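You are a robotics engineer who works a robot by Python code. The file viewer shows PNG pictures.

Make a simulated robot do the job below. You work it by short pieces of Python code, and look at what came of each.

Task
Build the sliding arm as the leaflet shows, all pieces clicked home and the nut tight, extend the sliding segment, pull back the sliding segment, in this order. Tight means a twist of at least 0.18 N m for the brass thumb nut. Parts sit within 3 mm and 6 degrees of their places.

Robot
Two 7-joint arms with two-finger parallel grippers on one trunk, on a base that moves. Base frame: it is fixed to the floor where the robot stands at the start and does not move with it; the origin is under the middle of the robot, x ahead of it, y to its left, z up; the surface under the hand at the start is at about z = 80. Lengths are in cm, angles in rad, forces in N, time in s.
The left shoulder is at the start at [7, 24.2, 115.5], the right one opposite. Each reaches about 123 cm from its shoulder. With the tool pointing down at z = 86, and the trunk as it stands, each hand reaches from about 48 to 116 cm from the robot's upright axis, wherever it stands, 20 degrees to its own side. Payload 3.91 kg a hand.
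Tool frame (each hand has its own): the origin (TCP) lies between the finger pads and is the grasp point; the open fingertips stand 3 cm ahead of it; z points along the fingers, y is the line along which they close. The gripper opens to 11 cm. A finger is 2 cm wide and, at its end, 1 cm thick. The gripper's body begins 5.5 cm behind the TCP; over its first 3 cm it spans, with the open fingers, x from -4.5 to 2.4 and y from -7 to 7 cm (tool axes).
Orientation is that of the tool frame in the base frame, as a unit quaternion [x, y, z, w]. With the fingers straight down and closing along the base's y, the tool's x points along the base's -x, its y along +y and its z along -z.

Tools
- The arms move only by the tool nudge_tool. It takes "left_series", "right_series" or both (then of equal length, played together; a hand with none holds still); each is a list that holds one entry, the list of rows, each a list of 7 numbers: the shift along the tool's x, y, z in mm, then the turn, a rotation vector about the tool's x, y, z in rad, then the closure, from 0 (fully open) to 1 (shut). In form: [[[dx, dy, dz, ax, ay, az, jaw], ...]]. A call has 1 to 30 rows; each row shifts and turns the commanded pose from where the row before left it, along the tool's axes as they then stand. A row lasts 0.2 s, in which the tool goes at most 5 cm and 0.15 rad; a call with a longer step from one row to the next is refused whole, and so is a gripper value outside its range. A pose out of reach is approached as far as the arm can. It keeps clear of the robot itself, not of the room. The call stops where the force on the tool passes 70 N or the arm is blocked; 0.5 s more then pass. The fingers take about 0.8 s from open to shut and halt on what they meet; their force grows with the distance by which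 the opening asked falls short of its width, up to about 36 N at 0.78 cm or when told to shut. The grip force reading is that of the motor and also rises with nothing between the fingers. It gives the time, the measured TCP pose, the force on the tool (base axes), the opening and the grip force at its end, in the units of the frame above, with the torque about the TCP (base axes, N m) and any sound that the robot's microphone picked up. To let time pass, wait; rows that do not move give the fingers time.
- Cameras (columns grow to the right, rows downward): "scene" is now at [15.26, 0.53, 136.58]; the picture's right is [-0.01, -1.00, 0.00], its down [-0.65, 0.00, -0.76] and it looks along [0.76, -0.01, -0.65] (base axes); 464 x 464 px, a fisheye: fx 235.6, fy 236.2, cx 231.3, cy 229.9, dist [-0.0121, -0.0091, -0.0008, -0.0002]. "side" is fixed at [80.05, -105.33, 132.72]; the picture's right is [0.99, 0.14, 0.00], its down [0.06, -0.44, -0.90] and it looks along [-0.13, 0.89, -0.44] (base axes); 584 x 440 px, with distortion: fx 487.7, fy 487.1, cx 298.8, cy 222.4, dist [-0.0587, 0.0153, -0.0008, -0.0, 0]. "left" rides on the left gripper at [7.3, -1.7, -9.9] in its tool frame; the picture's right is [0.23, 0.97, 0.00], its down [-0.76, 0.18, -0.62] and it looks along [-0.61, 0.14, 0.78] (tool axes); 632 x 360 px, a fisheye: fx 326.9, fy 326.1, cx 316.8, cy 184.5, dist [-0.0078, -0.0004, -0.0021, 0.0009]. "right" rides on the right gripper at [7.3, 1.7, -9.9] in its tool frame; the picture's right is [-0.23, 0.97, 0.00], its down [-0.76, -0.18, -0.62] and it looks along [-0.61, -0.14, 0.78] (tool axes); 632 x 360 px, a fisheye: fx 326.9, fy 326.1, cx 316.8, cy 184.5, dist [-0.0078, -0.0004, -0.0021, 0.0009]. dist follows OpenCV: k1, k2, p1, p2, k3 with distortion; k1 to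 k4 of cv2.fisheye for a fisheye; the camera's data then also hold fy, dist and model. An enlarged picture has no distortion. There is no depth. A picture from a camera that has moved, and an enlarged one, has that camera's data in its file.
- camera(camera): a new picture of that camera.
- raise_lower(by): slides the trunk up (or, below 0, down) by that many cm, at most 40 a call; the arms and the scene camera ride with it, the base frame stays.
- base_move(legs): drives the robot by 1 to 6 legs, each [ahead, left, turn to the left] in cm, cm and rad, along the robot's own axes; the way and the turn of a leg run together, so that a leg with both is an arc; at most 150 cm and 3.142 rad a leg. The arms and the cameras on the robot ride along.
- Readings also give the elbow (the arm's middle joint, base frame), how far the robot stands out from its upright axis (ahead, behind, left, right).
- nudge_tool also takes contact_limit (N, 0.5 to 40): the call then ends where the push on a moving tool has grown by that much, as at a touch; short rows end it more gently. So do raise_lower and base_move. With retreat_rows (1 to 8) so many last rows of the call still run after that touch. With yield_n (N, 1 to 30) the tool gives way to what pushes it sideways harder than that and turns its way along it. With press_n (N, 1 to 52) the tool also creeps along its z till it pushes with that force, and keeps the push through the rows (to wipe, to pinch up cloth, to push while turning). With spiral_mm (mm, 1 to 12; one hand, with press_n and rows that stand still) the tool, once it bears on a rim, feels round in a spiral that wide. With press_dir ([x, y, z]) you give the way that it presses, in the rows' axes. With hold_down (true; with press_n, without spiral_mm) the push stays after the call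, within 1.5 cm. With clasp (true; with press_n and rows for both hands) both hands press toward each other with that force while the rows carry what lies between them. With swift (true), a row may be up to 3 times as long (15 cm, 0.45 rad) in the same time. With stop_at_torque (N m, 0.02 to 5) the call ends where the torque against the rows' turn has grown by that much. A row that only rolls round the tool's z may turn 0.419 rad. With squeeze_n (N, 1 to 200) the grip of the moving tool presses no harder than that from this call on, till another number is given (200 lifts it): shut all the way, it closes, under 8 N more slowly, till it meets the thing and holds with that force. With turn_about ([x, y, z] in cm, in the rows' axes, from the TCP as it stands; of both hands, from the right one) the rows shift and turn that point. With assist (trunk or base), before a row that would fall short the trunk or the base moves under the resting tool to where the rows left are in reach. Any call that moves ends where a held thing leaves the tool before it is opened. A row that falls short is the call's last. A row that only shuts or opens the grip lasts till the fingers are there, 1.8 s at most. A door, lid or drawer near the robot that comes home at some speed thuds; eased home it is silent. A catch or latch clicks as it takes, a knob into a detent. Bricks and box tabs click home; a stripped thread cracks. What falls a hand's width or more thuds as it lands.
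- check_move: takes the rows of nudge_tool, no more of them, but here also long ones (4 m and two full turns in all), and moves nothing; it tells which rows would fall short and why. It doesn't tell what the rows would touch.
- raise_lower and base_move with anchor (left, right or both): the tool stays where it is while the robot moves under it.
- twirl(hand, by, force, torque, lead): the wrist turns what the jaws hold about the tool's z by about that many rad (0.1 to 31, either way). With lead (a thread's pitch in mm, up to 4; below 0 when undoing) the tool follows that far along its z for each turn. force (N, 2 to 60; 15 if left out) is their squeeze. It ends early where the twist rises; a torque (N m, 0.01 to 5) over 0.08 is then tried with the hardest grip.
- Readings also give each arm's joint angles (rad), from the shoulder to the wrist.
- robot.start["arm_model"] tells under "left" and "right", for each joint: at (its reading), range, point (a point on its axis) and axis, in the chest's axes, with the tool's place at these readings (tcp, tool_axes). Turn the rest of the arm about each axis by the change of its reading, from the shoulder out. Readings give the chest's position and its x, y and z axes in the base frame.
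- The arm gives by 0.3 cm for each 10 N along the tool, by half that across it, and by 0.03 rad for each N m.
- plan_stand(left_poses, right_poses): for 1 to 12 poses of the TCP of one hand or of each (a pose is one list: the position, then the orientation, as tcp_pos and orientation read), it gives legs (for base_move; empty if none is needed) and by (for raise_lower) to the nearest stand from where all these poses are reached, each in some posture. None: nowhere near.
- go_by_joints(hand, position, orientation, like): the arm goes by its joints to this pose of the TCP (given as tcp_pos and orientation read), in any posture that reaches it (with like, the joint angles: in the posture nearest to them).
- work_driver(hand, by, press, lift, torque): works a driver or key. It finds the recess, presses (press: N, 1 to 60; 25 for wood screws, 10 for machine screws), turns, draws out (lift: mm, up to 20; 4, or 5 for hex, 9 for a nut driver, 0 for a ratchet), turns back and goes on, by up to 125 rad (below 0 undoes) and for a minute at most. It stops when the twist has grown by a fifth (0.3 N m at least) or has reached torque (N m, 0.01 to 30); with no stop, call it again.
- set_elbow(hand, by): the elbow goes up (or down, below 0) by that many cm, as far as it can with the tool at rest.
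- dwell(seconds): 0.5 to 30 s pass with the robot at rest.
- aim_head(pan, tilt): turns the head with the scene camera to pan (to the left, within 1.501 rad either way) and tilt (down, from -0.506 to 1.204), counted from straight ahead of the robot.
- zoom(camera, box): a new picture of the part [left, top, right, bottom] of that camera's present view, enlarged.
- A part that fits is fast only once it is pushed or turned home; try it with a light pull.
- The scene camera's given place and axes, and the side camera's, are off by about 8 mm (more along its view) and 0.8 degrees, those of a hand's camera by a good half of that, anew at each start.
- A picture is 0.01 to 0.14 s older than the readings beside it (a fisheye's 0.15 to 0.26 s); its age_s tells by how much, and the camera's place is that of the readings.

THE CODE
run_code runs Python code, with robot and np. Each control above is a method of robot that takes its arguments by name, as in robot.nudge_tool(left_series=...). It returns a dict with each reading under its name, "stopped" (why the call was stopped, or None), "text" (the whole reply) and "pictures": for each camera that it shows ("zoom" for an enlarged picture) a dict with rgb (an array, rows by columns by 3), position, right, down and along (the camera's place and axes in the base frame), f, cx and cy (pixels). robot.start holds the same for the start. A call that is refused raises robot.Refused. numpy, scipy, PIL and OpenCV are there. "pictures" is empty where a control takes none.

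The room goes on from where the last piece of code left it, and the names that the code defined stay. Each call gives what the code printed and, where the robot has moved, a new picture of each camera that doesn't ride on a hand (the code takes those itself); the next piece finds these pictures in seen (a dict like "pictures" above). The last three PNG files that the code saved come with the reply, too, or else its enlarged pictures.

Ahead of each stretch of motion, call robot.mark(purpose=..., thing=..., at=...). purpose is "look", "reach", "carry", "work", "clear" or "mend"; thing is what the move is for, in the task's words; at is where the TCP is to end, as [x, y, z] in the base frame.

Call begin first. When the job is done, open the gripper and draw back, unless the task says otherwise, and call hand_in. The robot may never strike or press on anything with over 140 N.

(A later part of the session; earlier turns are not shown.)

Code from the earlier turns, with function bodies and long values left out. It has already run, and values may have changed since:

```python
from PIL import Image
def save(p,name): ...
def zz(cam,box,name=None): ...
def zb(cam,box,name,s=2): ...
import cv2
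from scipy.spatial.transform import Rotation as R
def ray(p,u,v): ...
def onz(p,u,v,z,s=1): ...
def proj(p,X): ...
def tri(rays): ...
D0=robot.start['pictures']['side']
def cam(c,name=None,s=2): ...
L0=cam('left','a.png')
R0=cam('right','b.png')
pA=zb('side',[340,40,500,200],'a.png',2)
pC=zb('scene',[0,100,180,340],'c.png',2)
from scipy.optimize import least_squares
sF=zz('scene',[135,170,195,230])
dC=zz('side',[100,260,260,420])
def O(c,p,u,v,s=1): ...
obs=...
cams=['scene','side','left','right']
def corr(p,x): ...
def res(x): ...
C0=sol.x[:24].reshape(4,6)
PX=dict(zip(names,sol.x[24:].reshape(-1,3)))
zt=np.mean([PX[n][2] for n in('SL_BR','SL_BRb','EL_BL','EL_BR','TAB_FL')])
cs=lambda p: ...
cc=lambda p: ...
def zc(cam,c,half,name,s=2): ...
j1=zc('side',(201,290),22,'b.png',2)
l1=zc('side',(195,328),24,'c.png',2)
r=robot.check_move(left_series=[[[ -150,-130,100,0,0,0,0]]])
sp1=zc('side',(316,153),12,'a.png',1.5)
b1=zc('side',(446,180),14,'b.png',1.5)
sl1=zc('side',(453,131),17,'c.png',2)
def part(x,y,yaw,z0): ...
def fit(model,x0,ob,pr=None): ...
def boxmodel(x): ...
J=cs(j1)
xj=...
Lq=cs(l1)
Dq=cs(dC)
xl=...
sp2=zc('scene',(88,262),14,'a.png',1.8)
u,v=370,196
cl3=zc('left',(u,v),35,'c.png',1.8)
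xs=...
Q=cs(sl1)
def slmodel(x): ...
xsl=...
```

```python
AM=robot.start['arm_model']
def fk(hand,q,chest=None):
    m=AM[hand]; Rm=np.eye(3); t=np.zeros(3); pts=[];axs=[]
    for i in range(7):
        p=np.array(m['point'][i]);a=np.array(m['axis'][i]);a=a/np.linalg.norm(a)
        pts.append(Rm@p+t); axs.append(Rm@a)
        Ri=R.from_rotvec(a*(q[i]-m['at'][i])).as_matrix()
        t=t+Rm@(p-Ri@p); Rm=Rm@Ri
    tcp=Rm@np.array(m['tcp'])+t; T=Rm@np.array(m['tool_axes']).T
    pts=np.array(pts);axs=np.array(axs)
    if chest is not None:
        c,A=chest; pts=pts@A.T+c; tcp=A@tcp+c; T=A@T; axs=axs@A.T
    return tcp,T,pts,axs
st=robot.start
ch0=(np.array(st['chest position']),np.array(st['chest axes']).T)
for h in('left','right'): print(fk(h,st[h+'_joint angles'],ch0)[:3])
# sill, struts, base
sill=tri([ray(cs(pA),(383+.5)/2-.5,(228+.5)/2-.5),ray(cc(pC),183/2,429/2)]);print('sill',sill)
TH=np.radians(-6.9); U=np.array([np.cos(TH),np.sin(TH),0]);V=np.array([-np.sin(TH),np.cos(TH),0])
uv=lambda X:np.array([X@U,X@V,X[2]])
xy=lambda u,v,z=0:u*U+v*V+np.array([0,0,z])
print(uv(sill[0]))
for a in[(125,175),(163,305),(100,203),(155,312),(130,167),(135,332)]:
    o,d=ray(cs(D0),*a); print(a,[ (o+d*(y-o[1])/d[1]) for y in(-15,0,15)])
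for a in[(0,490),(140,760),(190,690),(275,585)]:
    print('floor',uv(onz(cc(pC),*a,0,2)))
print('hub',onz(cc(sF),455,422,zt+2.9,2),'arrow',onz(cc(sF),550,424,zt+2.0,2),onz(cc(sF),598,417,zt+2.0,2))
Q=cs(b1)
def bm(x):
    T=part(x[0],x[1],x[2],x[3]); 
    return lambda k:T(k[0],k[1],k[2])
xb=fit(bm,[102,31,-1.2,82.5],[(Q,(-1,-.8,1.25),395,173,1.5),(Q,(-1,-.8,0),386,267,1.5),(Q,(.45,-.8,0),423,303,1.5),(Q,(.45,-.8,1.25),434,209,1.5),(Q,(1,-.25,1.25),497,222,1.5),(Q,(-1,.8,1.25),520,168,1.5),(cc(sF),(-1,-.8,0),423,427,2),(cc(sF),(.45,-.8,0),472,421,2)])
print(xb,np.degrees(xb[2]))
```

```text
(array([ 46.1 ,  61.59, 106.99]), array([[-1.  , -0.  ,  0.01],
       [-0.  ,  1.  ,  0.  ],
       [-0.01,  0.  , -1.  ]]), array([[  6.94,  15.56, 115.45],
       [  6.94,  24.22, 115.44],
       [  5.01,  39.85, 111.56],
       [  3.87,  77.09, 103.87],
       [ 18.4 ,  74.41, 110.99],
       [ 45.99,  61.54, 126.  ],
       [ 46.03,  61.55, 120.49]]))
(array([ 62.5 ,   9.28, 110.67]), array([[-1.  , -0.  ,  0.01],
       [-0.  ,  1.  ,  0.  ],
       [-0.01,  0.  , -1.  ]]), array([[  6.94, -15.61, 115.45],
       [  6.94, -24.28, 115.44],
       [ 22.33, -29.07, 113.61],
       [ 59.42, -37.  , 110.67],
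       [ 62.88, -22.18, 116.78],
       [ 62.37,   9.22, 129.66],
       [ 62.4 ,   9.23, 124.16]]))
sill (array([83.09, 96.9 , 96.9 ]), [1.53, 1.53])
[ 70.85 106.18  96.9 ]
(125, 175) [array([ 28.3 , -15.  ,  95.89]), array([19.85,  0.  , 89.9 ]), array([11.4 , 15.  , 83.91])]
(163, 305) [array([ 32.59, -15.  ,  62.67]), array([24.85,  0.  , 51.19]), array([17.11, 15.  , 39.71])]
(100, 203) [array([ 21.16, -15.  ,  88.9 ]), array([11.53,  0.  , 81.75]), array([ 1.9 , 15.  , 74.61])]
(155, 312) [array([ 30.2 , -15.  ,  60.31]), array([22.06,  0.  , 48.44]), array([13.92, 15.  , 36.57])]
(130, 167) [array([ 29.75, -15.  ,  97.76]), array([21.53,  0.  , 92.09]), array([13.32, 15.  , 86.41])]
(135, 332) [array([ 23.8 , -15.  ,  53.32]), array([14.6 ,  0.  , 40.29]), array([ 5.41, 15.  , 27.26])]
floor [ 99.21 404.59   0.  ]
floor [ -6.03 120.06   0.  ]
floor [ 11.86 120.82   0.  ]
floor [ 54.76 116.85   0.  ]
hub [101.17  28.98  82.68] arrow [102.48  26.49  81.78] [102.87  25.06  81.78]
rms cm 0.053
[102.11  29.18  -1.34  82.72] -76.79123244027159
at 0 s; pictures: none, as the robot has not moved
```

```python
def Rdown(psi):
    return R.from_euler('z',psi).as_matrix()@np.diag([-1.,1,-1])
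def chest_at(x,y,h,dz):
    Rz=R.from_euler('z',h).as_matrix()
    return (np.array([x,y,0])+Rz@np.array([1.4,0.8,114.8+dz]),Rz@ch0[1])
def ik(hand,pos,Rt,chest,q0,elb=None,w=0.02):
    lo,hi=np.array(AM[hand]['range']).T
    def f(q):
        t,T,pts,_=fk(hand,q,chest)
        r=list(t-pos)+list(30*R.from_matrix(T@Rt.T).as_rotvec())
        if elb is None: r+=list(w*(q-q0))
        else: r+=list(w*(pts[3]-elb))
        return r
    s=least_squares(f,np.clip(q0,lo+.03,hi-.03),bounds=(lo+.02,hi-.02))
    return s.x,np.linalg.norm(s.fun[:6])
def quad(a,b,c,d,n=14):
    s=np.linspace(0,1,n)
    return np.array([(a*(1-i)+b*i)*(1-j)+(d*(1-i)+c*i)*j for i in s for j in s])
SLq=quad(PX['SL_TL'],PX['SL_TR'],PX['SL_BR'],PX['SL_BR']+PX['SL_TL']-PX['SL_TR'],22)
ELq=quad(PX['EL_TL'],PX['EL_TL']+PX['EL_BR']-PX['EL_BL'],PX['EL_BR'],PX['EL_BL'],22)
def segd(P,a,b):
    d=b-a;t=np.clip((P-a)@d/(d@d),0,1);return np.linalg.norm(P-a-np.outer(t,d),axis=1).min()
def clear(hand,q,chest):
    t,T,pts,_=fk(hand,q,chest); ob=np.r_[SLq,ELq]
    return dict(fore=round(segd(ob,pts[3],pts[5])-4.3,1),upper=round(segd(ob,pts[1],pts[3])-6,1),tool=round(segd(ob,pts[5],t-T[:,2]*6)-7,1),elb=uv(pts[3]).round(0))
tg={'left':[('short',(62.2,48,84),-17),('baseL',(102,29,87),-75),('slider',(110.3,83.3,85),-87),('nut',(114.2,72,83),-50),('claw',(65,73,83),0),('small',(55.8,18,83),0),('top',(101,33,108),-45)],
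    'right':[('joint',(51,-36,84),-8),('long',(55,-50,87),42),('wide',(49,-55,83),0),('baseR',(102,29,90),15),('small',(55.8,18,83),0),('top',(101,33,108),15)]}
for (ur,vr,dz) in[(16,36,32),(16,42,32),(16,42,22)]:
    c=xy(ur,vr);ch=chest_at(c[0],c[1],TH,dz);print('stand',c,dz)
    for h in tg:
        for n,p,ps in tg[h]:
            p=np.array(p,float);sh=fk(h,st[h+'_joint angles'],ch)[2][1]
            q,e=ik(h,p,Rdown(np.radians(ps)),ch,np.array(st[h+'_joint angles']),elb=(p+sh)/2+np.array([0,0,60]))
            print(' ',h,n,round(e,2),q,clear(h,q,ch))
```

```text
stand [20.21 33.82  0.  ] 32
  left short 0.01 [ 1.43  0.6  -2.55  2.18  0.69 -0.87  1.8 ] {'fore': np.float64(23.0), 'upper': np.float64(30.9), 'tool': np.float64(14.3), 'elb': array([ 68.,  90., 137.])}
  left baseL 29.42 [-1.13  2.55  0.52  1.95  1.62 -0.46 -0.03] {'fore': np.float64(16.2), 'upper': np.float64(55.3), 'tool': np.float64(1.4), 'elb': array([ 66.,  89., 163.])}
  left slider 0.01 [ 1.5   0.72 -2.55  1.03  2.21 -0.7  -1.35] {'fore': np.float64(2.8), 'upper': np.float64(35.4), 'tool': np.float64(4.6), 'elb': array([ 65.,  94., 141.])}
  left nut 0.01 [ 1.45  0.55 -2.55  0.95  2.26 -0.71 -0.62] {'fore': np.float64(5.0), 'upper': np.float64(30.8), 'tool': np.float64(10.1), 'elb': array([ 70.,  87., 138.])}
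  left claw 0.01 [ 1.44  1.18 -2.55  2.09  0.76 -0.73  1.43] {'fore': np.float64(22.0), 'upper': np.float64(49.7), 'tool': np.float64(13.0), 'elb': array([ 45., 110., 141.])}
  left small 0.02 [ 1.5  -0.2  -2.55  1.95  1.   -0.75  2.56] {'fore': np.float64(11.2), 'upper': np.float64(32.5), 'tool': np.float64(2.4), 'elb': array([ 76.,  48., 140.])}
  left top 13.22 [-1.13  2.55  0.71  1.89  1.76 -0.74  0.42] {'fore': np.float64(24.1), 'upper': np.float64(55.8), 'tool': np.float64(9.9), 'elb': array([ 67.,  89., 164.])}
  right joint 0.01 [ 1.56  1.52 -2.55  1.86 -1.98  0.65 -2.57] {'fore': np.float64(15.2), 'upper': np.float64(55.3), 'tool': np.float64(8.0), 'elb': array([ 29., -42., 144.])}
  right long 2.63 [-1.13  2.18 -0.36  1.65 -2.84 -0.15 -2.15] {'fore': np.float64(24.9), 'upper': np.float64(50.1), 'tool': np.float64(19.4), 'elb': array([ 52., -33., 156.])}
  right wide 4.35 [ 1.53  1.52 -2.55  1.56 -1.79  0.55 -2.98] {'fore': np.float64(26.7), 'upper': np.float64(55.5), 'tool': np.float64(22.9), 'elb': array([ 28., -42., 144.])}
  right baseR 0.01 [ 1.62 -0.01 -2.55  1.27 -1.09  0.69 -2.5 ] {'fore': np.float64(18.2), 'upper': np.float64(34.4), 'tool': np.float64(15.3), 'elb': array([ 78.,  15., 147.])}
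  right small 0.02 [ 1.39  0.41 -2.55  2.17 -2.47  0.91 -1.09] {'fore': np.float64(11.1), 'upper': np.float64(22.8), 'tool': np.float64(2.3), 'elb': array([ 73.,  -8., 135.])}
  right top 0.01 [ 1.92 -0.05 -2.55  1.47 -0.88  0.73 -2.52] {'fore': np.float64(23.4), 'upper': np.float64(47.5), 'tool': np.float64(12.8), 'elb': array([ 75.,  17., 163.])}
stand [20.93 39.77  0.  ] 32
  left short 0.02 [ 1.44  0.44 -2.55  2.16  0.73 -0.87  1.93] {'fore': np.float64(22.7), 'upper': np.float64(28.8), 'tool': np.float64(14.3), 'elb': array([ 73.,  88., 137.])}
  left baseL 32.79 [-1.13  2.55  0.57  1.98  1.6  -0.46  0.02] {'fore': np.float64(17.8), 'upper': np.float64(55.4), 'tool': np.float64(2.5), 'elb': array([ 66.,  95., 164.])}
  left slider 0.01 [ 1.52  0.68 -2.55  1.12  2.12 -0.68 -1.21] {'fore': np.float64(3.0), 'upper': np.float64(35.6), 'tool': np.float64(4.6), 'elb': array([ 67.,  99., 142.])}
  left nut 0.01 [ 1.47  0.5  -2.55  1.01  2.2  -0.7  -0.5 ] {'fore': np.float64(5.4), 'upper': np.float64(30.9), 'tool': np.float64(10.1), 'elb': array([ 71.,  91., 139.])}
  left claw 0.01 [ 1.42  1.06 -2.55  2.13  0.7  -0.77  1.61] {'fore': np.float64(22.0), 'upper': np.float64(45.2), 'tool': np.float64(13.0), 'elb': array([ 51., 113., 140.])}
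  left small 0.02 [ 1.53 -0.33 -2.55  1.86  1.13 -0.69  2.54] {'fore': np.float64(11.3), 'upper': np.float64(34.8), 'tool': np.float64(2.4), 'elb': array([ 74.,  47., 142.])}
  left top 16.99 [-1.13  2.55  0.76  1.93  1.74 -0.73  0.48] {'fore': np.float64(25.1), 'upper': np.float64(55.9), 'tool': np.float64(10.2), 'elb': array([ 67.,  95., 164.])}
  right joint 0.01 [ 1.58  1.55 -2.55  1.76 -1.84  0.63 -2.78] {'fore': np.float64(15.2), 'upper': np.float64(55.8), 'tool': np.float64(8.0), 'elb': array([ 27., -36., 144.])}
  right long 3.39 [-1.13  2.14 -0.38  1.55 -2.84 -0.23 -2.19] {'fore': np.float64(24.9), 'upper': np.float64(49.6), 'tool': np.float64(19.2), 'elb': array([ 50., -28., 156.])}
  right wide 6.69 [ 1.51  1.51 -2.55  1.47 -1.79  0.5  -2.98] {'fore': np.float64(24.9), 'upper': np.float64(54.4), 'tool': np.float64(21.6), 'elb': array([ 29., -36., 143.])}
  right baseR 0.01 [ 1.63  0.08 -2.55  1.33 -1.14  0.67 -2.52] {'fore': np.float64(18.2), 'upper': np.float64(35.0), 'tool': np.float64(15.3), 'elb': array([ 78.,  16., 147.])}
  right small 0.01 [ 1.38  0.58 -2.55  2.19 -2.51  0.91 -1.21] {'fore': np.float64(11.3), 'upper': np.float64(23.3), 'tool': np.float64(2.3), 'elb': array([ 69., -10., 135.])}
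  right top 0.01 [ 1.93  0.05 -2.55  1.54 -0.96  0.72 -2.52] {'fore': np.float64(23.4), 'upper': np.float64(47.8), 'tool': np.float64(12.8), 'elb': array([ 75.,  17., 163.])}
stand [20.93 39.77  0.  ] 22
  left short 0.02 [ 1.62  0.46 -2.55  2.33  0.83 -0.9   1.94] {'fore': np.float64(22.5), 'upper': np.float64(27.5), 'tool': np.float64(14.3), 'elb': array([ 73.,  89., 136.])}
  left baseL 26.27 [-1.13  2.55  0.66  1.96  1.67 -0.57 -0.01] {'fore': np.float64(11.2), 'upper': np.float64(46.4), 'tool': np.float64(-3.3), 'elb': array([ 66.,  95., 154.])}
  left slider 8.62 [-1.13  2.55  0.09  1.53  2.43 -0.44 -1.28] {'fore': np.float64(2.9), 'upper': np.float64(45.6), 'tool': np.float64(-1.3), 'elb': array([ 66.,  97., 153.])}
  left nut 13.93 [-1.13  2.55  0.24  1.59  2.19 -0.45 -0.35] {'fore': np.float64(5.0), 'upper': np.float64(45.7), 'tool': np.float64(0.4), 'elb': array([ 66.,  96., 153.])}
  left claw 0.01 [ 1.6   1.22 -2.55  2.3   0.84 -0.91  1.46] {'fore': np.float64(22.0), 'upper': np.float64(48.0), 'tool': np.float64(13.0), 'elb': array([ 44., 117., 134.])}
  left small 0.02 [ 1.77 -0.38 -2.49  2.01  1.24 -0.6   2.59] {'fore': np.float64(11.3), 'upper': np.float64(36.2), 'tool': np.float64(2.3), 'elb': array([ 73.,  44., 144.])}
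  left top 12.31 [-1.13  2.55  0.89  1.89  1.8  -0.9   0.46] {'fore': np.float64(21.8), 'upper': np.float64(47.0), 'tool': np.float64(7.8), 'elb': array([ 67.,  94., 154.])}
  right joint 0.01 [-0.91  2.19 -0.49  1.91 -1.17  0.07 -2.98] {'fore': np.float64(15.2), 'upper': np.float64(46.6), 'tool': np.float64(8.0), 'elb': array([ 49., -27., 153.])}
  right long 0.01 [-1.01  2.27 -0.55  1.6  -2.84 -0.34 -2.12] {'fore': np.float64(23.6), 'upper': np.float64(44.1), 'tool': np.float64(19.1), 'elb': array([ 54., -24., 152.])}
  right wide 6.53 [-0.69  1.91 -0.54  1.64 -1.57  0.3  -2.98] {'fore': np.float64(25.2), 'upper': np.float64(50.3), 'tool': np.float64(21.9), 'elb': array([ 36., -34., 147.])}
  right baseR 0.01 [ 1.8   0.1  -2.55  1.46 -1.07  0.7  -2.52] {'fore': np.float64(18.2), 'upper': np.float64(32.6), 'tool': np.float64(15.3), 'elb': array([ 77.,  15., 146.])}
  right small 0.02 [ 1.55  0.62 -2.55  2.37 -2.41  0.97 -1.23] {'fore': np.float64(11.3), 'upper': np.float64(21.0), 'tool': np.float64(2.3), 'elb': array([ 69., -12., 133.])}
  right top 0.01 [ 2.09  0.06 -2.55  1.59 -0.82  0.78 -2.59] {'fore': np.float64(23.4), 'upper': np.float64(43.6), 'tool': np.float64(12.8), 'elb': array([ 72.,  17., 161.])}
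at 0 s; pictures: none, as the robot has not moved
```

```python
def plane(p,a,b,s):
    o,d1=ray(p,a[0]/s,a[1]/s);_,d2=ray(p,b[0]/s,b[1]/s);n=np.cross(d1,d2);return o,n/np.linalg.norm(n)
o1,n1=plane(cs(pA),(912,400),(985,0),2);o2,n2=plane(cc(pC),(30,0),(255,368),2)
for z in(90,110):
    A=np.array([n1,n2,[0,0,1]]);X=np.linalg.solve(A,[n1@o1,n2@o2,z]);print('corner uv',uv(X))
def tcp_pose(r,h): return np.array(r[h+'_tcp_pos']),R.from_quat(r[h+'_orientation']).as_matrix()
def overlay(p,pts,name,s=1,lines=None):
    im=cv2.resize(p['rgb'],None,fx=s,fy=s,interpolation=cv2.INTER_CUBIC).copy()
    f=lambda X:tuple(np.round(((proj(p,X)+.5)*s-.5)*16).astype(int))
    for X in pts: cv2.circle(im,f(X),40,(0,255,0),1,cv2.LINE_AA,4)
    for a,b in (lines or []): cv2.line(im,f(a),f(b),(0,255,255),1,cv2.LINE_AA,4)
    if name: Image.fromarray(im).save(name)
    return im
ims=[];FZ={}
for h,P0 in(('left',L0),('right',R0)):
    t,T=tcp_pose(st,h);row=[]
    for sy in(-1,1):
        c=proj(P0,t+T@np.array([0,sy*5.8,2.3]))
        p=zz(h,[c[0]-32,c[1]-32,c[0]+32,c[1]+32]);FZ[h,sy]=p
        pts=[t+T@np.array([a,sy*b,3]) for a in(-1,1) for b in(5.5,6.5)]
        row.append(overlay(p,pts,None,1))
    Image.fromarray(np.hstack(row)).save(h+'.png');print(p['rgb'].shape)
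```

```text
corner uv [110.13 109.03  90.  ]
corner uv [110.54 109.93 110.  ]
(632, 632, 3)
(632, 632, 3)
at 0 s; pictures: left.png, right.png
```

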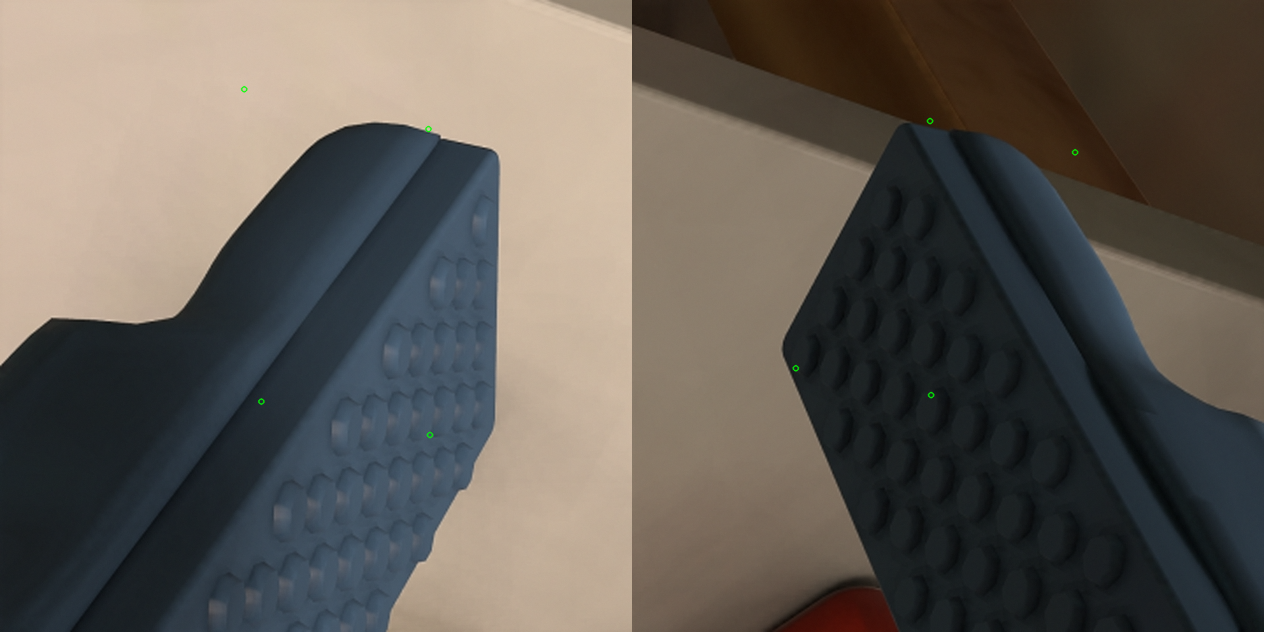

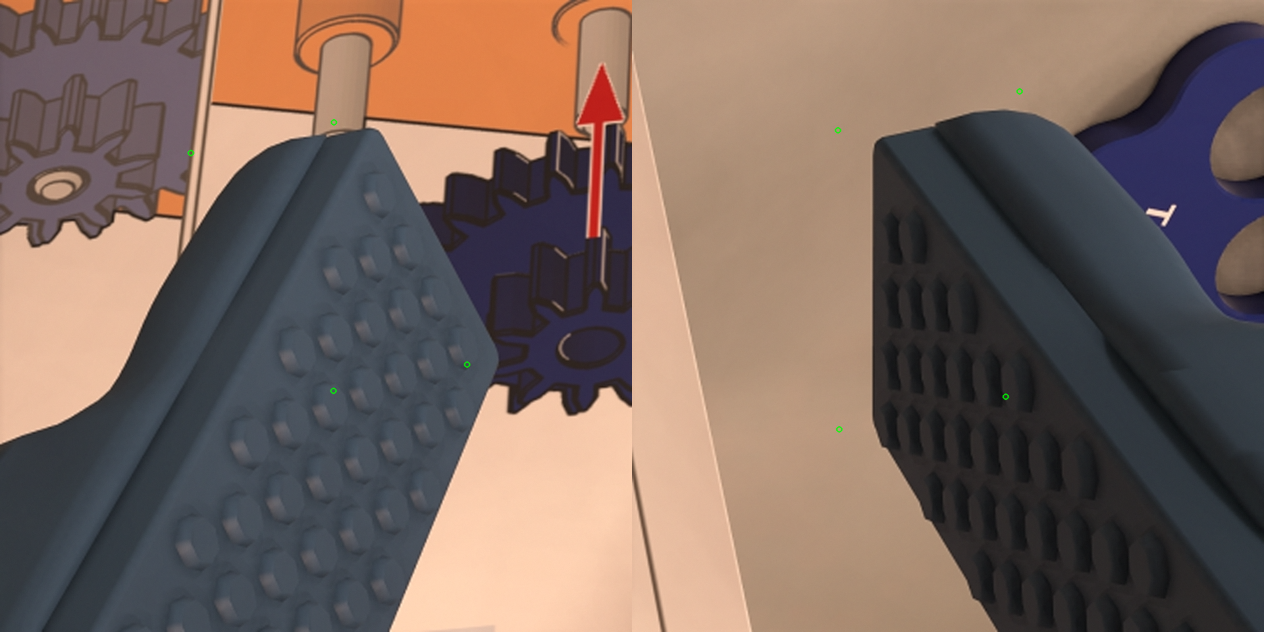

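```python
from scipy.spatial.transform import Slerp
from scipy.interpolate import PchipInterpolator
last=dict(st); JAW={'left':0.,'right':0.}
def upd(r,show=True):
    global last
    for k,v in r.items():
        if k not in('pictures',): last[k]=v
    if show: rep(r)
    return r
def yawof(T): return np.degrees(np.arctan2(-T[1,0],-T[0,0]))
def rep(r):
    print('t',r.get('clock'),'stopped:',r.get('stopped'))
    known={'stopped','text','clock','pictures','trunk travel left (down, up)','robot x, y, heading','stands out','chest position','chest axes','head pan, tilt'}
    for h in('left','right'):
        if h+'_tcp_pos' in r:
            t,T=tcp_pose(r,h)
            print(' ',h,t,'yaw %.1f'%yawof(T),'lean',np.degrees(T[:2,2]),'gap',r[h+'_finger_gap'],'grip',r[h+'_gripper_force'],'F',r[h+'_ft_force'],'T',r[h+'_ft_torque'],'\n     q',np.array(r[h+'_joint angles']),'elb uv',uv(np.array(r[h+'_elbow'])).round(0))
    for k,v in r.items():
        if k not in known and not any(k==h+s for h in('left','right') for s in('_tcp_pos','_orientation','_ft_force','_ft_torque','_finger_gap','_gripper_force','_joint angles','_elbow')): print('  *',k,v)
def pose(h): return tcp_pose(last,h)
def chest(): return (np.array(last['chest position']),np.array(last['chest axes']).T)
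def jaw_for(gap): return float(np.clip(1-gap/11.,0,1))
def path(h,wps,start=None):
    # wps: list of (pos, yaw_deg or Rmat or None, jaw or None); dense smooth samples
    t,T=start or pose(h); P=[t];Rs=[T];Jw=[JAW[h]]
    for p,o,j in wps:
        P.append(np.array(p,float)); Rs.append(Rs[-1] if o is None else (Rdown(np.radians(o)) if np.isscalar(o) else o)); Jw.append(Jw[-1] if j is None else j)
    rr=R.from_matrix(np.array(Rs)); P=np.array(P)
    d=[max(np.linalg.norm(P[i+1]-P[i])/4.5,(rr[i].inv()*rr[i+1]).magnitude()/0.135,1e-3) for i in range(len(P)-1)]
    s=np.r_[0,np.cumsum(d)]; ss=np.linspace(0,s[-1],600)
    PP=PchipInterpolator(s,P)(ss); RR=Slerp(s,rr)(ss); JJ=np.interp(ss,s,Jw)
    c=np.r_[0,np.cumsum(np.maximum(np.maximum(np.linalg.norm(np.diff(PP,axis=0),axis=1)/4.5,(RR[:-1].inv()*RR[1:]).magnitude()/0.135),1e-7))]
    return ss,c,PchipInterpolator(s,P),Slerp(s,rr),(s,Jw)
def prof(n):
    w=np.ones(n)
    if n>=4: w[0]=w[-1]=.5
    if n>=8: w[0]=w[-1]=.35; w[1]=w[-2]=.75
    return np.r_[0,np.cumsum(w)]/w.sum(),w.sum()
def nrows(c,speed):
    n=1
    while prof(n)[1]*speed<c: n+=1
    return n
def rows_of(pa,n):
    ss,c,Pf,Rf,(s,Jw)=pa; f,_=prof(n); si=np.clip(np.interp(f*c[-1],c,ss),0,s[-1]); P=Pf(si);Rr=Rf(si); rows=[]
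    for i in range(n):
        rows.append([float(x) for x in list(Rr[i].inv().apply(P[i+1]-P[i])*10)+list((Rr[i].inv()*Rr[i+1]).as_rotvec())+[np.interp(si[i+1],s,Jw)]])
    return rows
def plan(speed=1.,**w):
    pas={h:path(h,w[h]) for h in w}; n=max(nrows(p[1][-1],speed) for p in pas.values())
    return {h:rows_of(pas[h],n) for h in w}
def play(rows,show=True,**kw):
    n=len(next(iter(rows.values()))); k=int(np.ceil(n/30)); m=int(np.ceil(n/k))
    for i in range(0,n,m):
        r=robot.nudge_tool(**{h+'_series':[rows[h][i:i+m]] for h in rows},**kw)
        upd(r,False)
        for h in rows: JAW[h]=rows[h][i:i+m][-1][6]
        if r['stopped']: break
    if show: rep(r)
    return r
def check(rows): 
    return robot.check_move(**{h+'_series':[rows[h][:30]] for h in rows})['text']
def snap(p,h):
    p=dict(p);p['tool']=pose(h);p['hand']=h;p['gap']=last[h+'_finger_gap'];return p
for k in FZ: FZ[k]=snap(FZ[k],k[0])
L0=snap(L0,'left');R0=snap(R0,'right');cl3=snap(cl3,'left')
Q=cs(sp1);Q2=cc(sp2)
xs=fit(boxmodel,[62,48.5,-0.2,2.8,2.4,3.5,2,1.6,1.3],[(Q,('b',-1,-1,0),319,513,1.5),(Q,('b',-1,-1,1),320,284,1.5),(Q,('b',1,-1,1),495,305,1.5),(Q,('b',1,1,1),563,262,1.5),(Q,('p',-1,-1,0),357,274,1.5),(Q,('p',1,1,0),526,263,1.5),
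 (Q2,('b',-1,-1,0),469,547,1.8),(Q2,('b',1,-1,0),568,454,1.8),(Q2,('b',-1,1,0),385,521,1.8),(Q2,('b',-1,1,1),308,416,1.8),(Q2,('b',-1,-1,1),394,440,1.8),(Q2,('b',1,-1,1),500,351,1.8)])
print(xs,np.degrees(xs[2]))
rows=plan(left=[((58,51,96),-14,jaw_for(7)),((xs[0],xs[1],90.5),np.degrees(xs[2]),jaw_for(6))],
          right=[((53,-10,108),-40,jaw_for(9)),((50.5,-31,98),-88,jaw_for(7)),((xj[0],xj[1],91.5),np.degrees(xj[2]),jaw_for(6.5))])
print(len(rows['left']),check(rows))
robot.mark(purpose='reach',thing='short blue post and orange joint',at=[float(xs[0]),float(xs[1]),90.5])
r=play(rows)
```

```text
rms cm 0.071
[62.09 48.42 -0.32  2.76  2.41  3.3   1.98  1.59  1.3 ] -18.190276957055048
16 every row is in reach
t 4.7 stopped: None
  left [62.21 48.32 90.81] yaw -18.2 lean [ 0.21 -0.15] gap 5.99 grip 0.0 F [0.7, -0.5, 0.1] T [0.0, 0.01, -0.02] 
     q [-0.8   1.87  0.57  2.07  1.64 -1.24  0.36] elb uv [ 13.  77. 126.]
  right [ 51.17 -36.21  91.48] yaw -98.7 lean [-0.05  0.41] gap 6.54 grip 0.1 F [-0.3, 0.5, -1.0] T [0.01, 0.04, 0.02] 
     q [ 1.46  1.38 -1.56  2.39 -1.66  1.51 -0.41] elb uv [ 30. -73. 114.]
  * left joints allow a turn about the tool's z of [3.316, -2.618]
  * right joints allow a turn about the tool's z of [3.316, -2.443]
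at 5 s; pictures: scene, side
```

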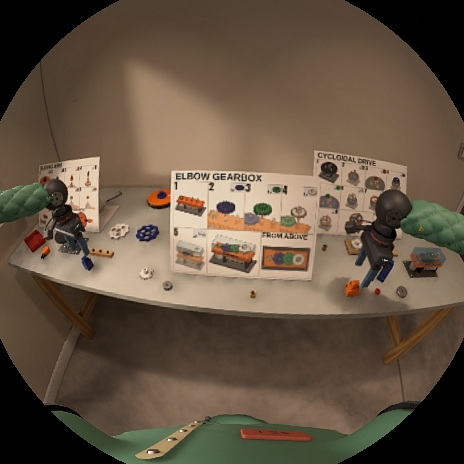

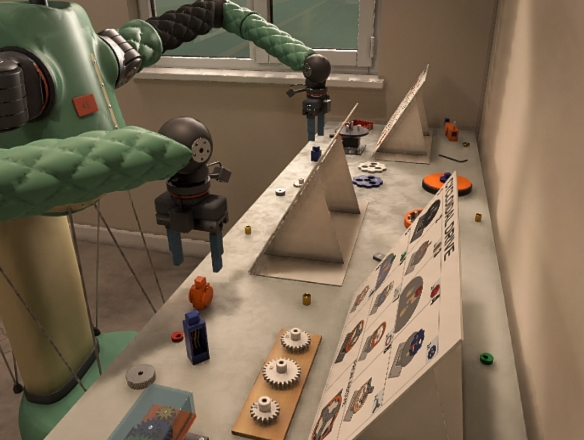

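```python
def zp(c,X,half,name=None,s=1.5):
    P=robot.camera(camera=c)['pictures'][c]; u=proj(P,X)
    p=zz(c,[float(u[0]-half),float(u[1]-half),float(u[0]+half),float(u[1]+half)])
    if c in('left','right'): p=snap(p,c)
    if name:
        im=Image.fromarray(p['rgb']); im.resize((int(im.width*s),int(im.height*s)),Image.LANCZOS).save(name)
    return p
L1=snap(cam('left'),'left');R1=snap(cam('right'),'right')
Image.fromarray(np.vstack([L1['rgb'],R1['rgb']])).resize((948,1080),Image.LANCZOS).save('c.png')
L1z=zp('left',[xs[0],xs[1],82.3],50,'a.png'); R1z=zp('right',[xj[0],xj[1],82.6],55,'b.png')
```

```text
at 5 s; pictures: c.png, a.png, b.png
```

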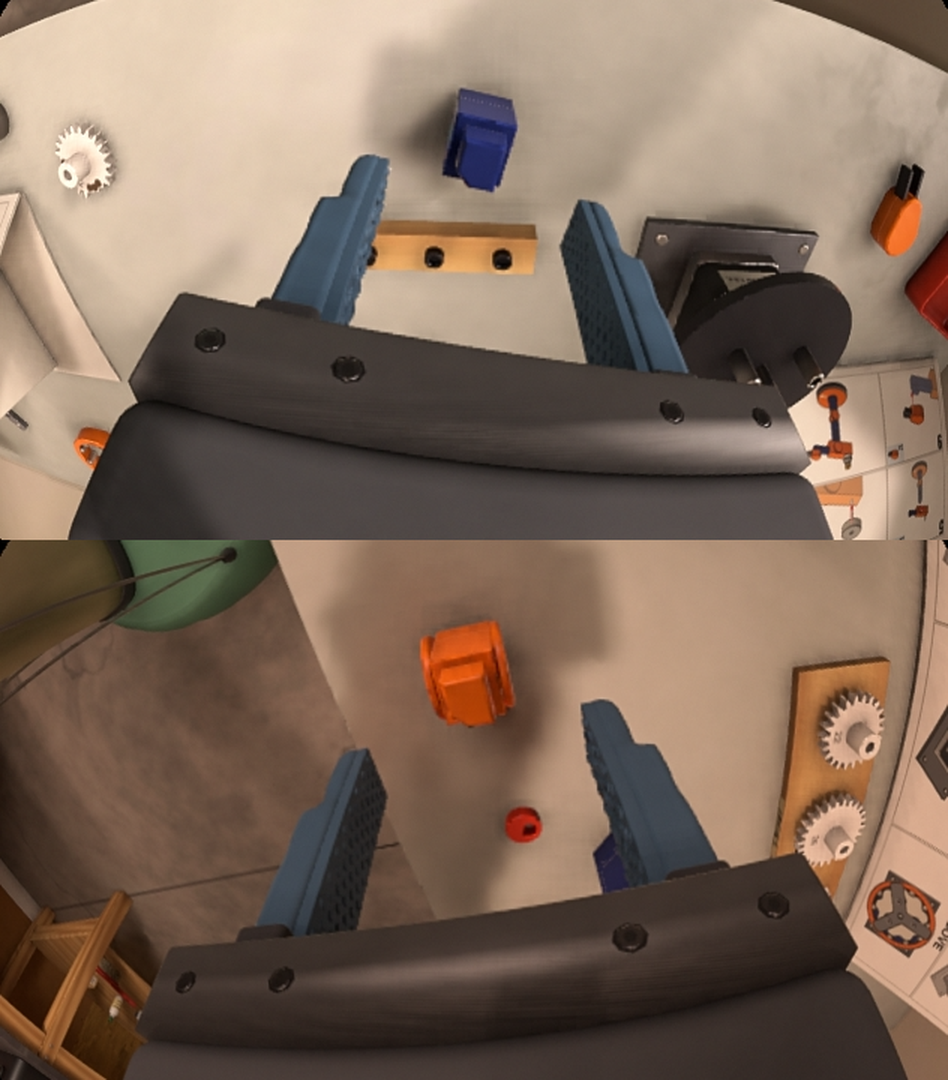

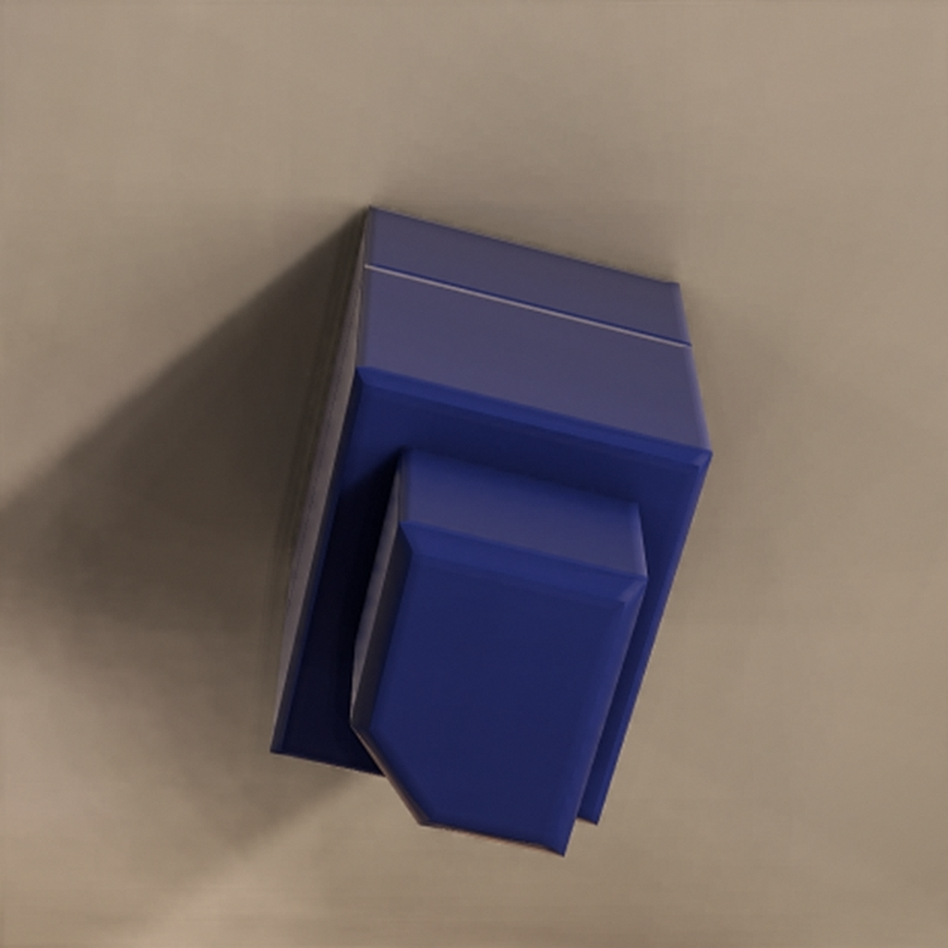

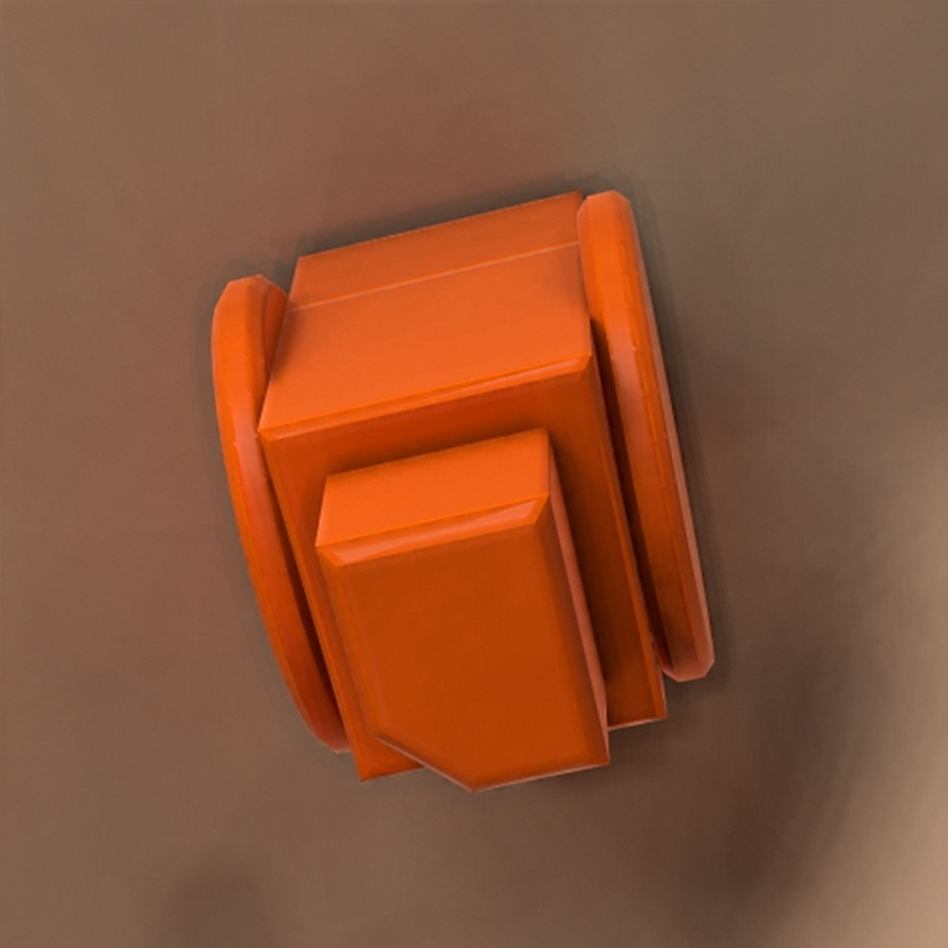

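```python
def hcorr(p,x):
    t,T=p['tool']; q=dict(p); Rm=T@R.from_rotvec(x[3:]).as_matrix()@T.T
    q['position']=np.array(p['position'])+T@x[:3]
    for k in('right','down','along'): q[k]=Rm@np.array(p[k])
    return q
for n in obs: obs[n]=[(c,(L0 if c=='left' else R0 if c=='right' else p),u,v) for c,p,u,v in obs[n]]
obs.pop('EL_TR')
obs['screwR'].append(O('left',L1,661,239,1.5));obs['screwL'].append(O('left',L1,804,248,1.5));obs['EL_BL'].append(O('left',L1,19,194,1.5))
obs['gear26'].append(O('right',R1,845,848-540,1.5));obs['red'].append(O('right',R1,529,828-540,1.5))
names=list(obs)
fing=[('left',FZ['left',-1],1,-1,499,150),('left',FZ['left',-1],-1,-1,495,427),('left',FZ['left',1],1,1,272,122),('left',FZ['left',1],-1,1,150,348),
      ('right',FZ['right',-1],1,-1,376,128),('right',FZ['right',-1],-1,-1,499,361),('right',FZ['right',1],1,1,242,139),('right',FZ['right',1],-1,1,241,422)]
BOX={'short':[('left',L1z,k,u,v,1.5) for k,u,v in[(('b',-1,-1,0),370,206),(('b',-1,1,0),679,283),(('b',-1,-1,1),358,366),(('b',-1,1,1),712,451),(('b',1,-1,1),270,752),(('b',1,1,1),598,825),(('p',-1,-1,0),407,447),(('p',-1,1,0),638,502),(('p',-1,-1,1),399,522),(('p',-1,1,1),647,576),(('p',1,1,1),565,856)]]
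 +[('side',sp1,k,u,v,1.5) for k,u,v in[(('b',-1,-1,0),319,513),(('b',-1,-1,1),320,284),(('b',1,-1,1),495,305),(('b',1,1,1),563,264),(('p',-1,-1,0),357,274),(('p',1,1,0),526,263),(('p',-1,-1,1),356,191),(('p',1,1,1),526,181)]]
 +[('scene',sp2,k,u,v,1.8) for k,u,v in[(('b',-1,-1,0),469,547),(('b',1,-1,0),568,454),(('b',-1,1,0),385,521),(('b',-1,1,1),308,416),(('b',-1,-1,1),394,440),(('b',1,-1,1),500,351)]],
 'joint':[('right',R1z,k,u,v,1.5) for k,u,v in[(('b',-1,-1,0),299,257),(('b',-1,1,0),581,191),(('b',-1,-1,1),258,430),(('b',-1,1,1),591,352),(('b',1,-1,1),361,781),(('b',1,1,1),667,717),(('p',-1,-1,0),327,476),(('p',-1,1,0),546,429),(('p',-1,-1,1),316,545),(('p',-1,1,1),549,493),(('p',1,1,1),610,763)]]
 +[('side',j1,k,u,v,2) for k,u,v in[(('b',1,-1,0),420,792),(('b',1,1,0),655,838),(('b',1,-1,1),373,420),(('b',1,1,1),615,460),(('b',-1,1,1),757,297),(('p',1,1,0),594,418),(('p',-1,1,0),697,307),(('p',1,1,1),580,299),(('p',-1,1,1),684,186)]]}
def boxpt(pose4,H,dims,k):
    T=part(*pose4);t,sx,sy,h=k;bx,by,px,py,ph,chf=dims
    if t=='b': return T(sx*bx/2,sy*by/2,h*(H-chf))
    return T(sx*px/2,sy*py/2,H+h*ph)
def cor(c,p,C): 
    x=C[cams.index(c)]
    return hcorr(p,x) if c in('left','right') else corr(p,x)
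def res2(x):
    C=x[:24].reshape(4,6); ztab=x[24]; fg=x[25:28]; dims=x[28:34]; B=x[34:42].reshape(2,4); X=x[42:].reshape(-1,3); r=[]
    def ob(c,p,u,v,P,sig):
        o,d=ray(cor(c,p,C),u,v); e=P-o; r.extend(np.cross(e/np.linalg.norm(e),d)/sig)
    for i,n in enumerate(names):
        for c,p,u,v in obs[n]: ob(c,p,u,v,X[i],0.0012 if c in('scene','side') else 0.003)
    for c,p,sx,sy,u,v in fing:
        t,T=p['tool']; ob(c,p,u,v,t+T@np.array([sx*fg[0],sy*(p['gap']/2+fg[1]),fg[2]]),0.002)
    for i,n in enumerate(BOX):
        for c,p,k,u,v,s in BOX[n]: ob(c,p,(u+.5)/s-.5,(v+.5)/s-.5,boxpt([*B[i,:3],ztab],B[i,3],dims,k),0.001 if c in('left','right') else 0.0006)
    for i,c in enumerate(cams):
        k=1 if i<2 else .55
        r+=list(C[i,:3]/(0.6*k))+list(C[i,3:]/(0.009*k))
    r+=[(X[names.index(n),2]-ztab)/0.15 for n in('SL_BR','SL_BRb','EL_BL','EL_BR','TAB_FL')]
    r+=[(fg[2]-3)/0.1]
    return np.array(r)
x0=np.r_[C0[0],C0[1],np.zeros(12),zt,.95,-.25,3,2.8,2.4,2,1.6,1.2,.1,xs[:3],3.4,xj[:3],4,np.array([PX[n] for n in names]).ravel()]
so=least_squares(res2,x0,loss='soft_l1');x=so.x
CC=x[:24].reshape(4,6);print(so.cost,len(so.fun));print(CC[:,:3],np.degrees(CC[:,3:]));print('zt',x[24],'fing',x[25:28],'dims',x[28:34].round(3));B=x[34:42].reshape(2,4);print(B,np.degrees(B[:,2]))
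PX.update(dict(zip(names,x[42:].reshape(-1,3))));print({n:PX[n] for n in('nut','smallwt','SL_TR')})
```

```text
28.285361890628977 351
[[ 1.1  -0.07 -1.61]
 [-0.24 -0.49 -0.37]
 [ 0.43 -0.27 -0.82]
 [ 0.13 -0.18 -0.27]] [[ 0.4  -0.64 -0.42]
 [ 0.19  0.58  0.16]
 [-0.1  -0.03 -0.07]
 [ 0.02  0.31  0.06]]
zt 80.23251636591174 fing [0.97 0.08 3.02] dims [2.78 2.38 2.   1.58 1.23 0.1 ]
[[ 62.13  48.36  -0.32   3.55]
 [ 50.95 -35.71  -1.73   4.12]] [-18.59 -98.88]
{'nut': array([114.16,  71.55,  80.98]), 'smallwt': array([55.64, 17.94, 81.3 ]), 'SL_TR': array([ 95.18,  50.11, 106.38])}
at 5 s; pictures: none, as the robot has not moved
```

```python
FZ2={}
for h in('left','right'):
    t,T=pose(h);row=[];g=last[h+'_finger_gap']/2+.08
    for sy in(-1,1):
        p=zp(h,t+T@np.array([0,sy*g,2.6]),32);FZ2[h,sy]=p
        pts=[t+T@np.array([a*.97,sy*g,3.02]) for a in(-1,1)]
        print(h,sy,[proj(cor(h,p,CC),X) for X in pts])
        row.append(overlay(cor(h,p,CC),pts,None,1))
    Image.fromarray(np.hstack(row)).save(h+'.png')
```

```text
left -1 [array([372.43, 422.74]), array([407.55, 159.53])]
left 1 [array([243.02, 391.4 ]), array([342.14, 156.5 ])]
right -1 [array([430.  , 402.15]), array([326.64, 160.51])]
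right 1 [array([333.14, 427.17]), array([305.25, 152.95])]
at 5 s; pictures: left.png, right.png
```

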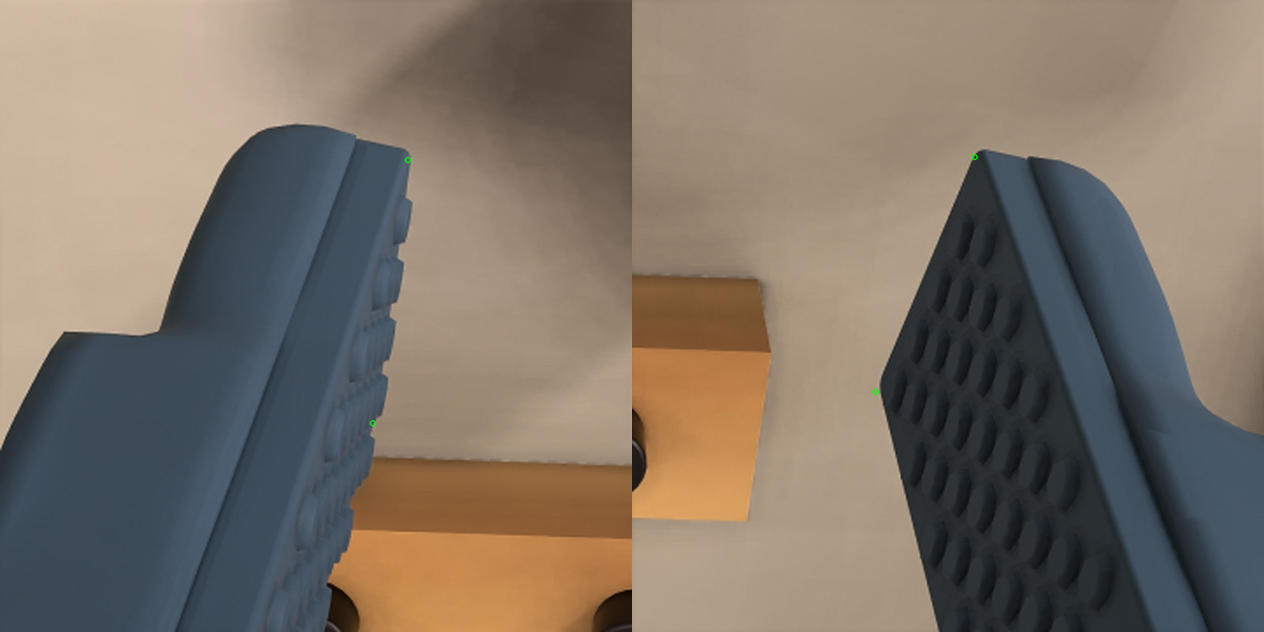

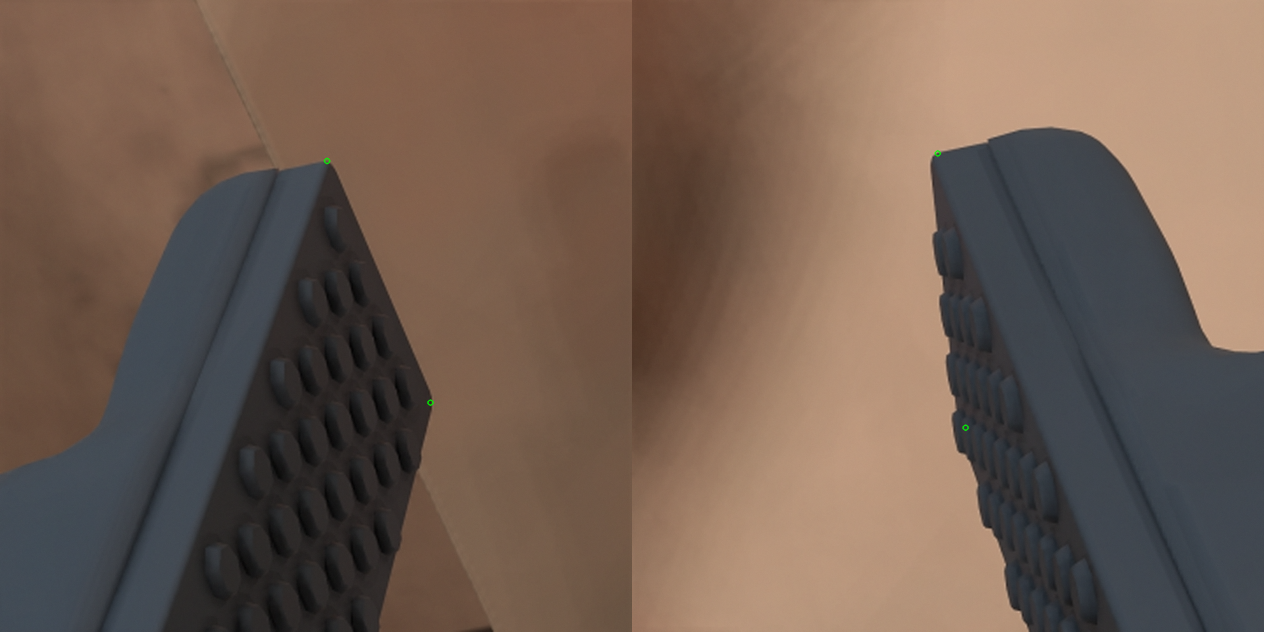

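```python
fing+=[('left',FZ2['left',-1],1,-1,410,151),('left',FZ2['left',1],1,1,349,149),('left',FZ2['left',1],-1,1,248,384),('right',FZ2['right',-1],1,-1,329,160),('right',FZ2['right',-1],-1,-1,433,402),('right',FZ2['right',1],1,1,299,154)]
so=least_squares(res2,so.x,loss='soft_l1');x=so.x
CC=x[:24].reshape(4,6);print(so.cost);print(CC[:,:3],np.degrees(CC[:,3:]));print('zt',x[24],'fing',x[25:28],'dims',x[28:34].round(3));B=x[34:42].reshape(2,4);print(B,np.degrees(B[:,2]))
zt=x[24];DIM=x[28:34];PX.update(dict(zip(names,x[42:].reshape(-1,3))))
zg=zt+3.9
robot.mark(purpose='reach',thing='short blue post and orange joint',at=[float(B[0,0]),float(B[0,1]),float(zg)])
rows=plan(speed=.5,left=[((B[0,0],B[0,1],zg+3),np.degrees(B[0,2]),None),((B[0,0],B[0,1],zg),None,jaw_for(4.5))],right=[((B[1,0],B[1,1],zg+3),np.degrees(B[1,2]),None),((B[1,0],B[1,1],zg),None,jaw_for(5.2))])
r=play(rows)
```

```text
31.321230738099583
[[ 1.11 -0.05 -1.63]
 [-0.27 -0.5  -0.37]
 [ 0.4  -0.28 -0.79]
 [ 0.13 -0.16 -0.26]] [[ 0.39 -0.64 -0.45]
 [ 0.19  0.57  0.14]
 [-0.11 -0.04 -0.03]
 [ 0.04  0.29  0.09]]
zt 80.21930394217988 fing [0.97 0.07 3.02] dims [2.78 2.38 2.   1.58 1.23 0.1 ]
[[ 62.17  48.35  -0.33   3.55]
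 [ 50.95 -35.72  -1.73   4.12]] [-18.63 -98.9 ]
t 6.2 stopped: None
  left [62.   48.24 84.14] yaw -18.4 lean [-0.15 -0.21] gap 4.47 grip 0.1 F [0.6, -0.8, -0.4] T [0.01, -0.02, -0.03] 
     q [-0.88  1.93  0.49  2.05  1.59 -1.09  0.38] elb uv [ 16.  77. 126.]
  right [ 50.66 -35.69  84.23] yaw -98.5 lean [ 0.22 -0.26] gap 5.24 grip 0.0 F [0.4, 0.0, -0.2] T [0.01, -0.03, 0.03] 
     q [ 1.35  1.35 -1.63  2.37 -1.81  1.42 -0.38] elb uv [ 31. -73. 112.]
  * left joints allow a turn about the tool's z of [3.316, -2.618]
  * right joints allow a turn about the tool's z of [3.316, -2.618]
at 6 s; pictures: scene, side
```

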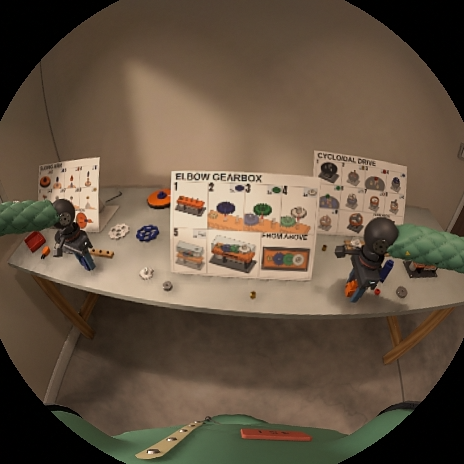

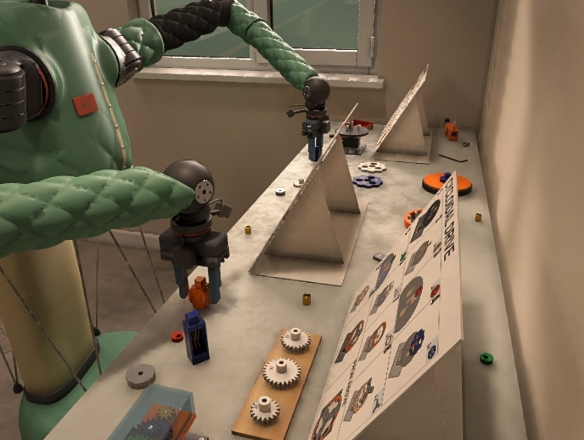

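```python
def boxlines(pose4,H,dims=None):
    dims=DIM if dims is None else dims;L=[]
    cs_=[(-1,-1),(-1,1),(1,1),(1,-1)]
    for t in'bp':
        for i in range(4):
            a,b=cs_[i],cs_[(i+1)%4]
            for h in(0,1): L.append((boxpt(pose4,H,dims,(t,*a,h)),boxpt(pose4,H,dims,(t,*b,h))))
            L.append((boxpt(pose4,H,dims,(t,*a,0)),boxpt(pose4,H,dims,(t,*a,1))))
    return L
L2z=zp('left',[B[0,0],B[0,1],82.5],70); R2z=zp('right',[B[1,0],B[1,1],82.8],75)
a=overlay(cor('left',L2z,CC),[],None,1,boxlines([*B[0,:3],zt],B[0,3]));b=overlay(cor('right',R2z,CC),[],None,1,boxlines([*B[1,:3],zt],B[1,3]))
Image.fromarray(np.hstack([a,b])).save('a.png')
def close(hs,jaw=1.,**kw):
    r=robot.nudge_tool(**{h+'_series':[[[0,0,0,0,0,0,jaw]]] for h in hs},**kw)
    for h in hs: JAW[h]=jaw
    return upd(r)
```

```text
at 6 s; pictures: a.png
```

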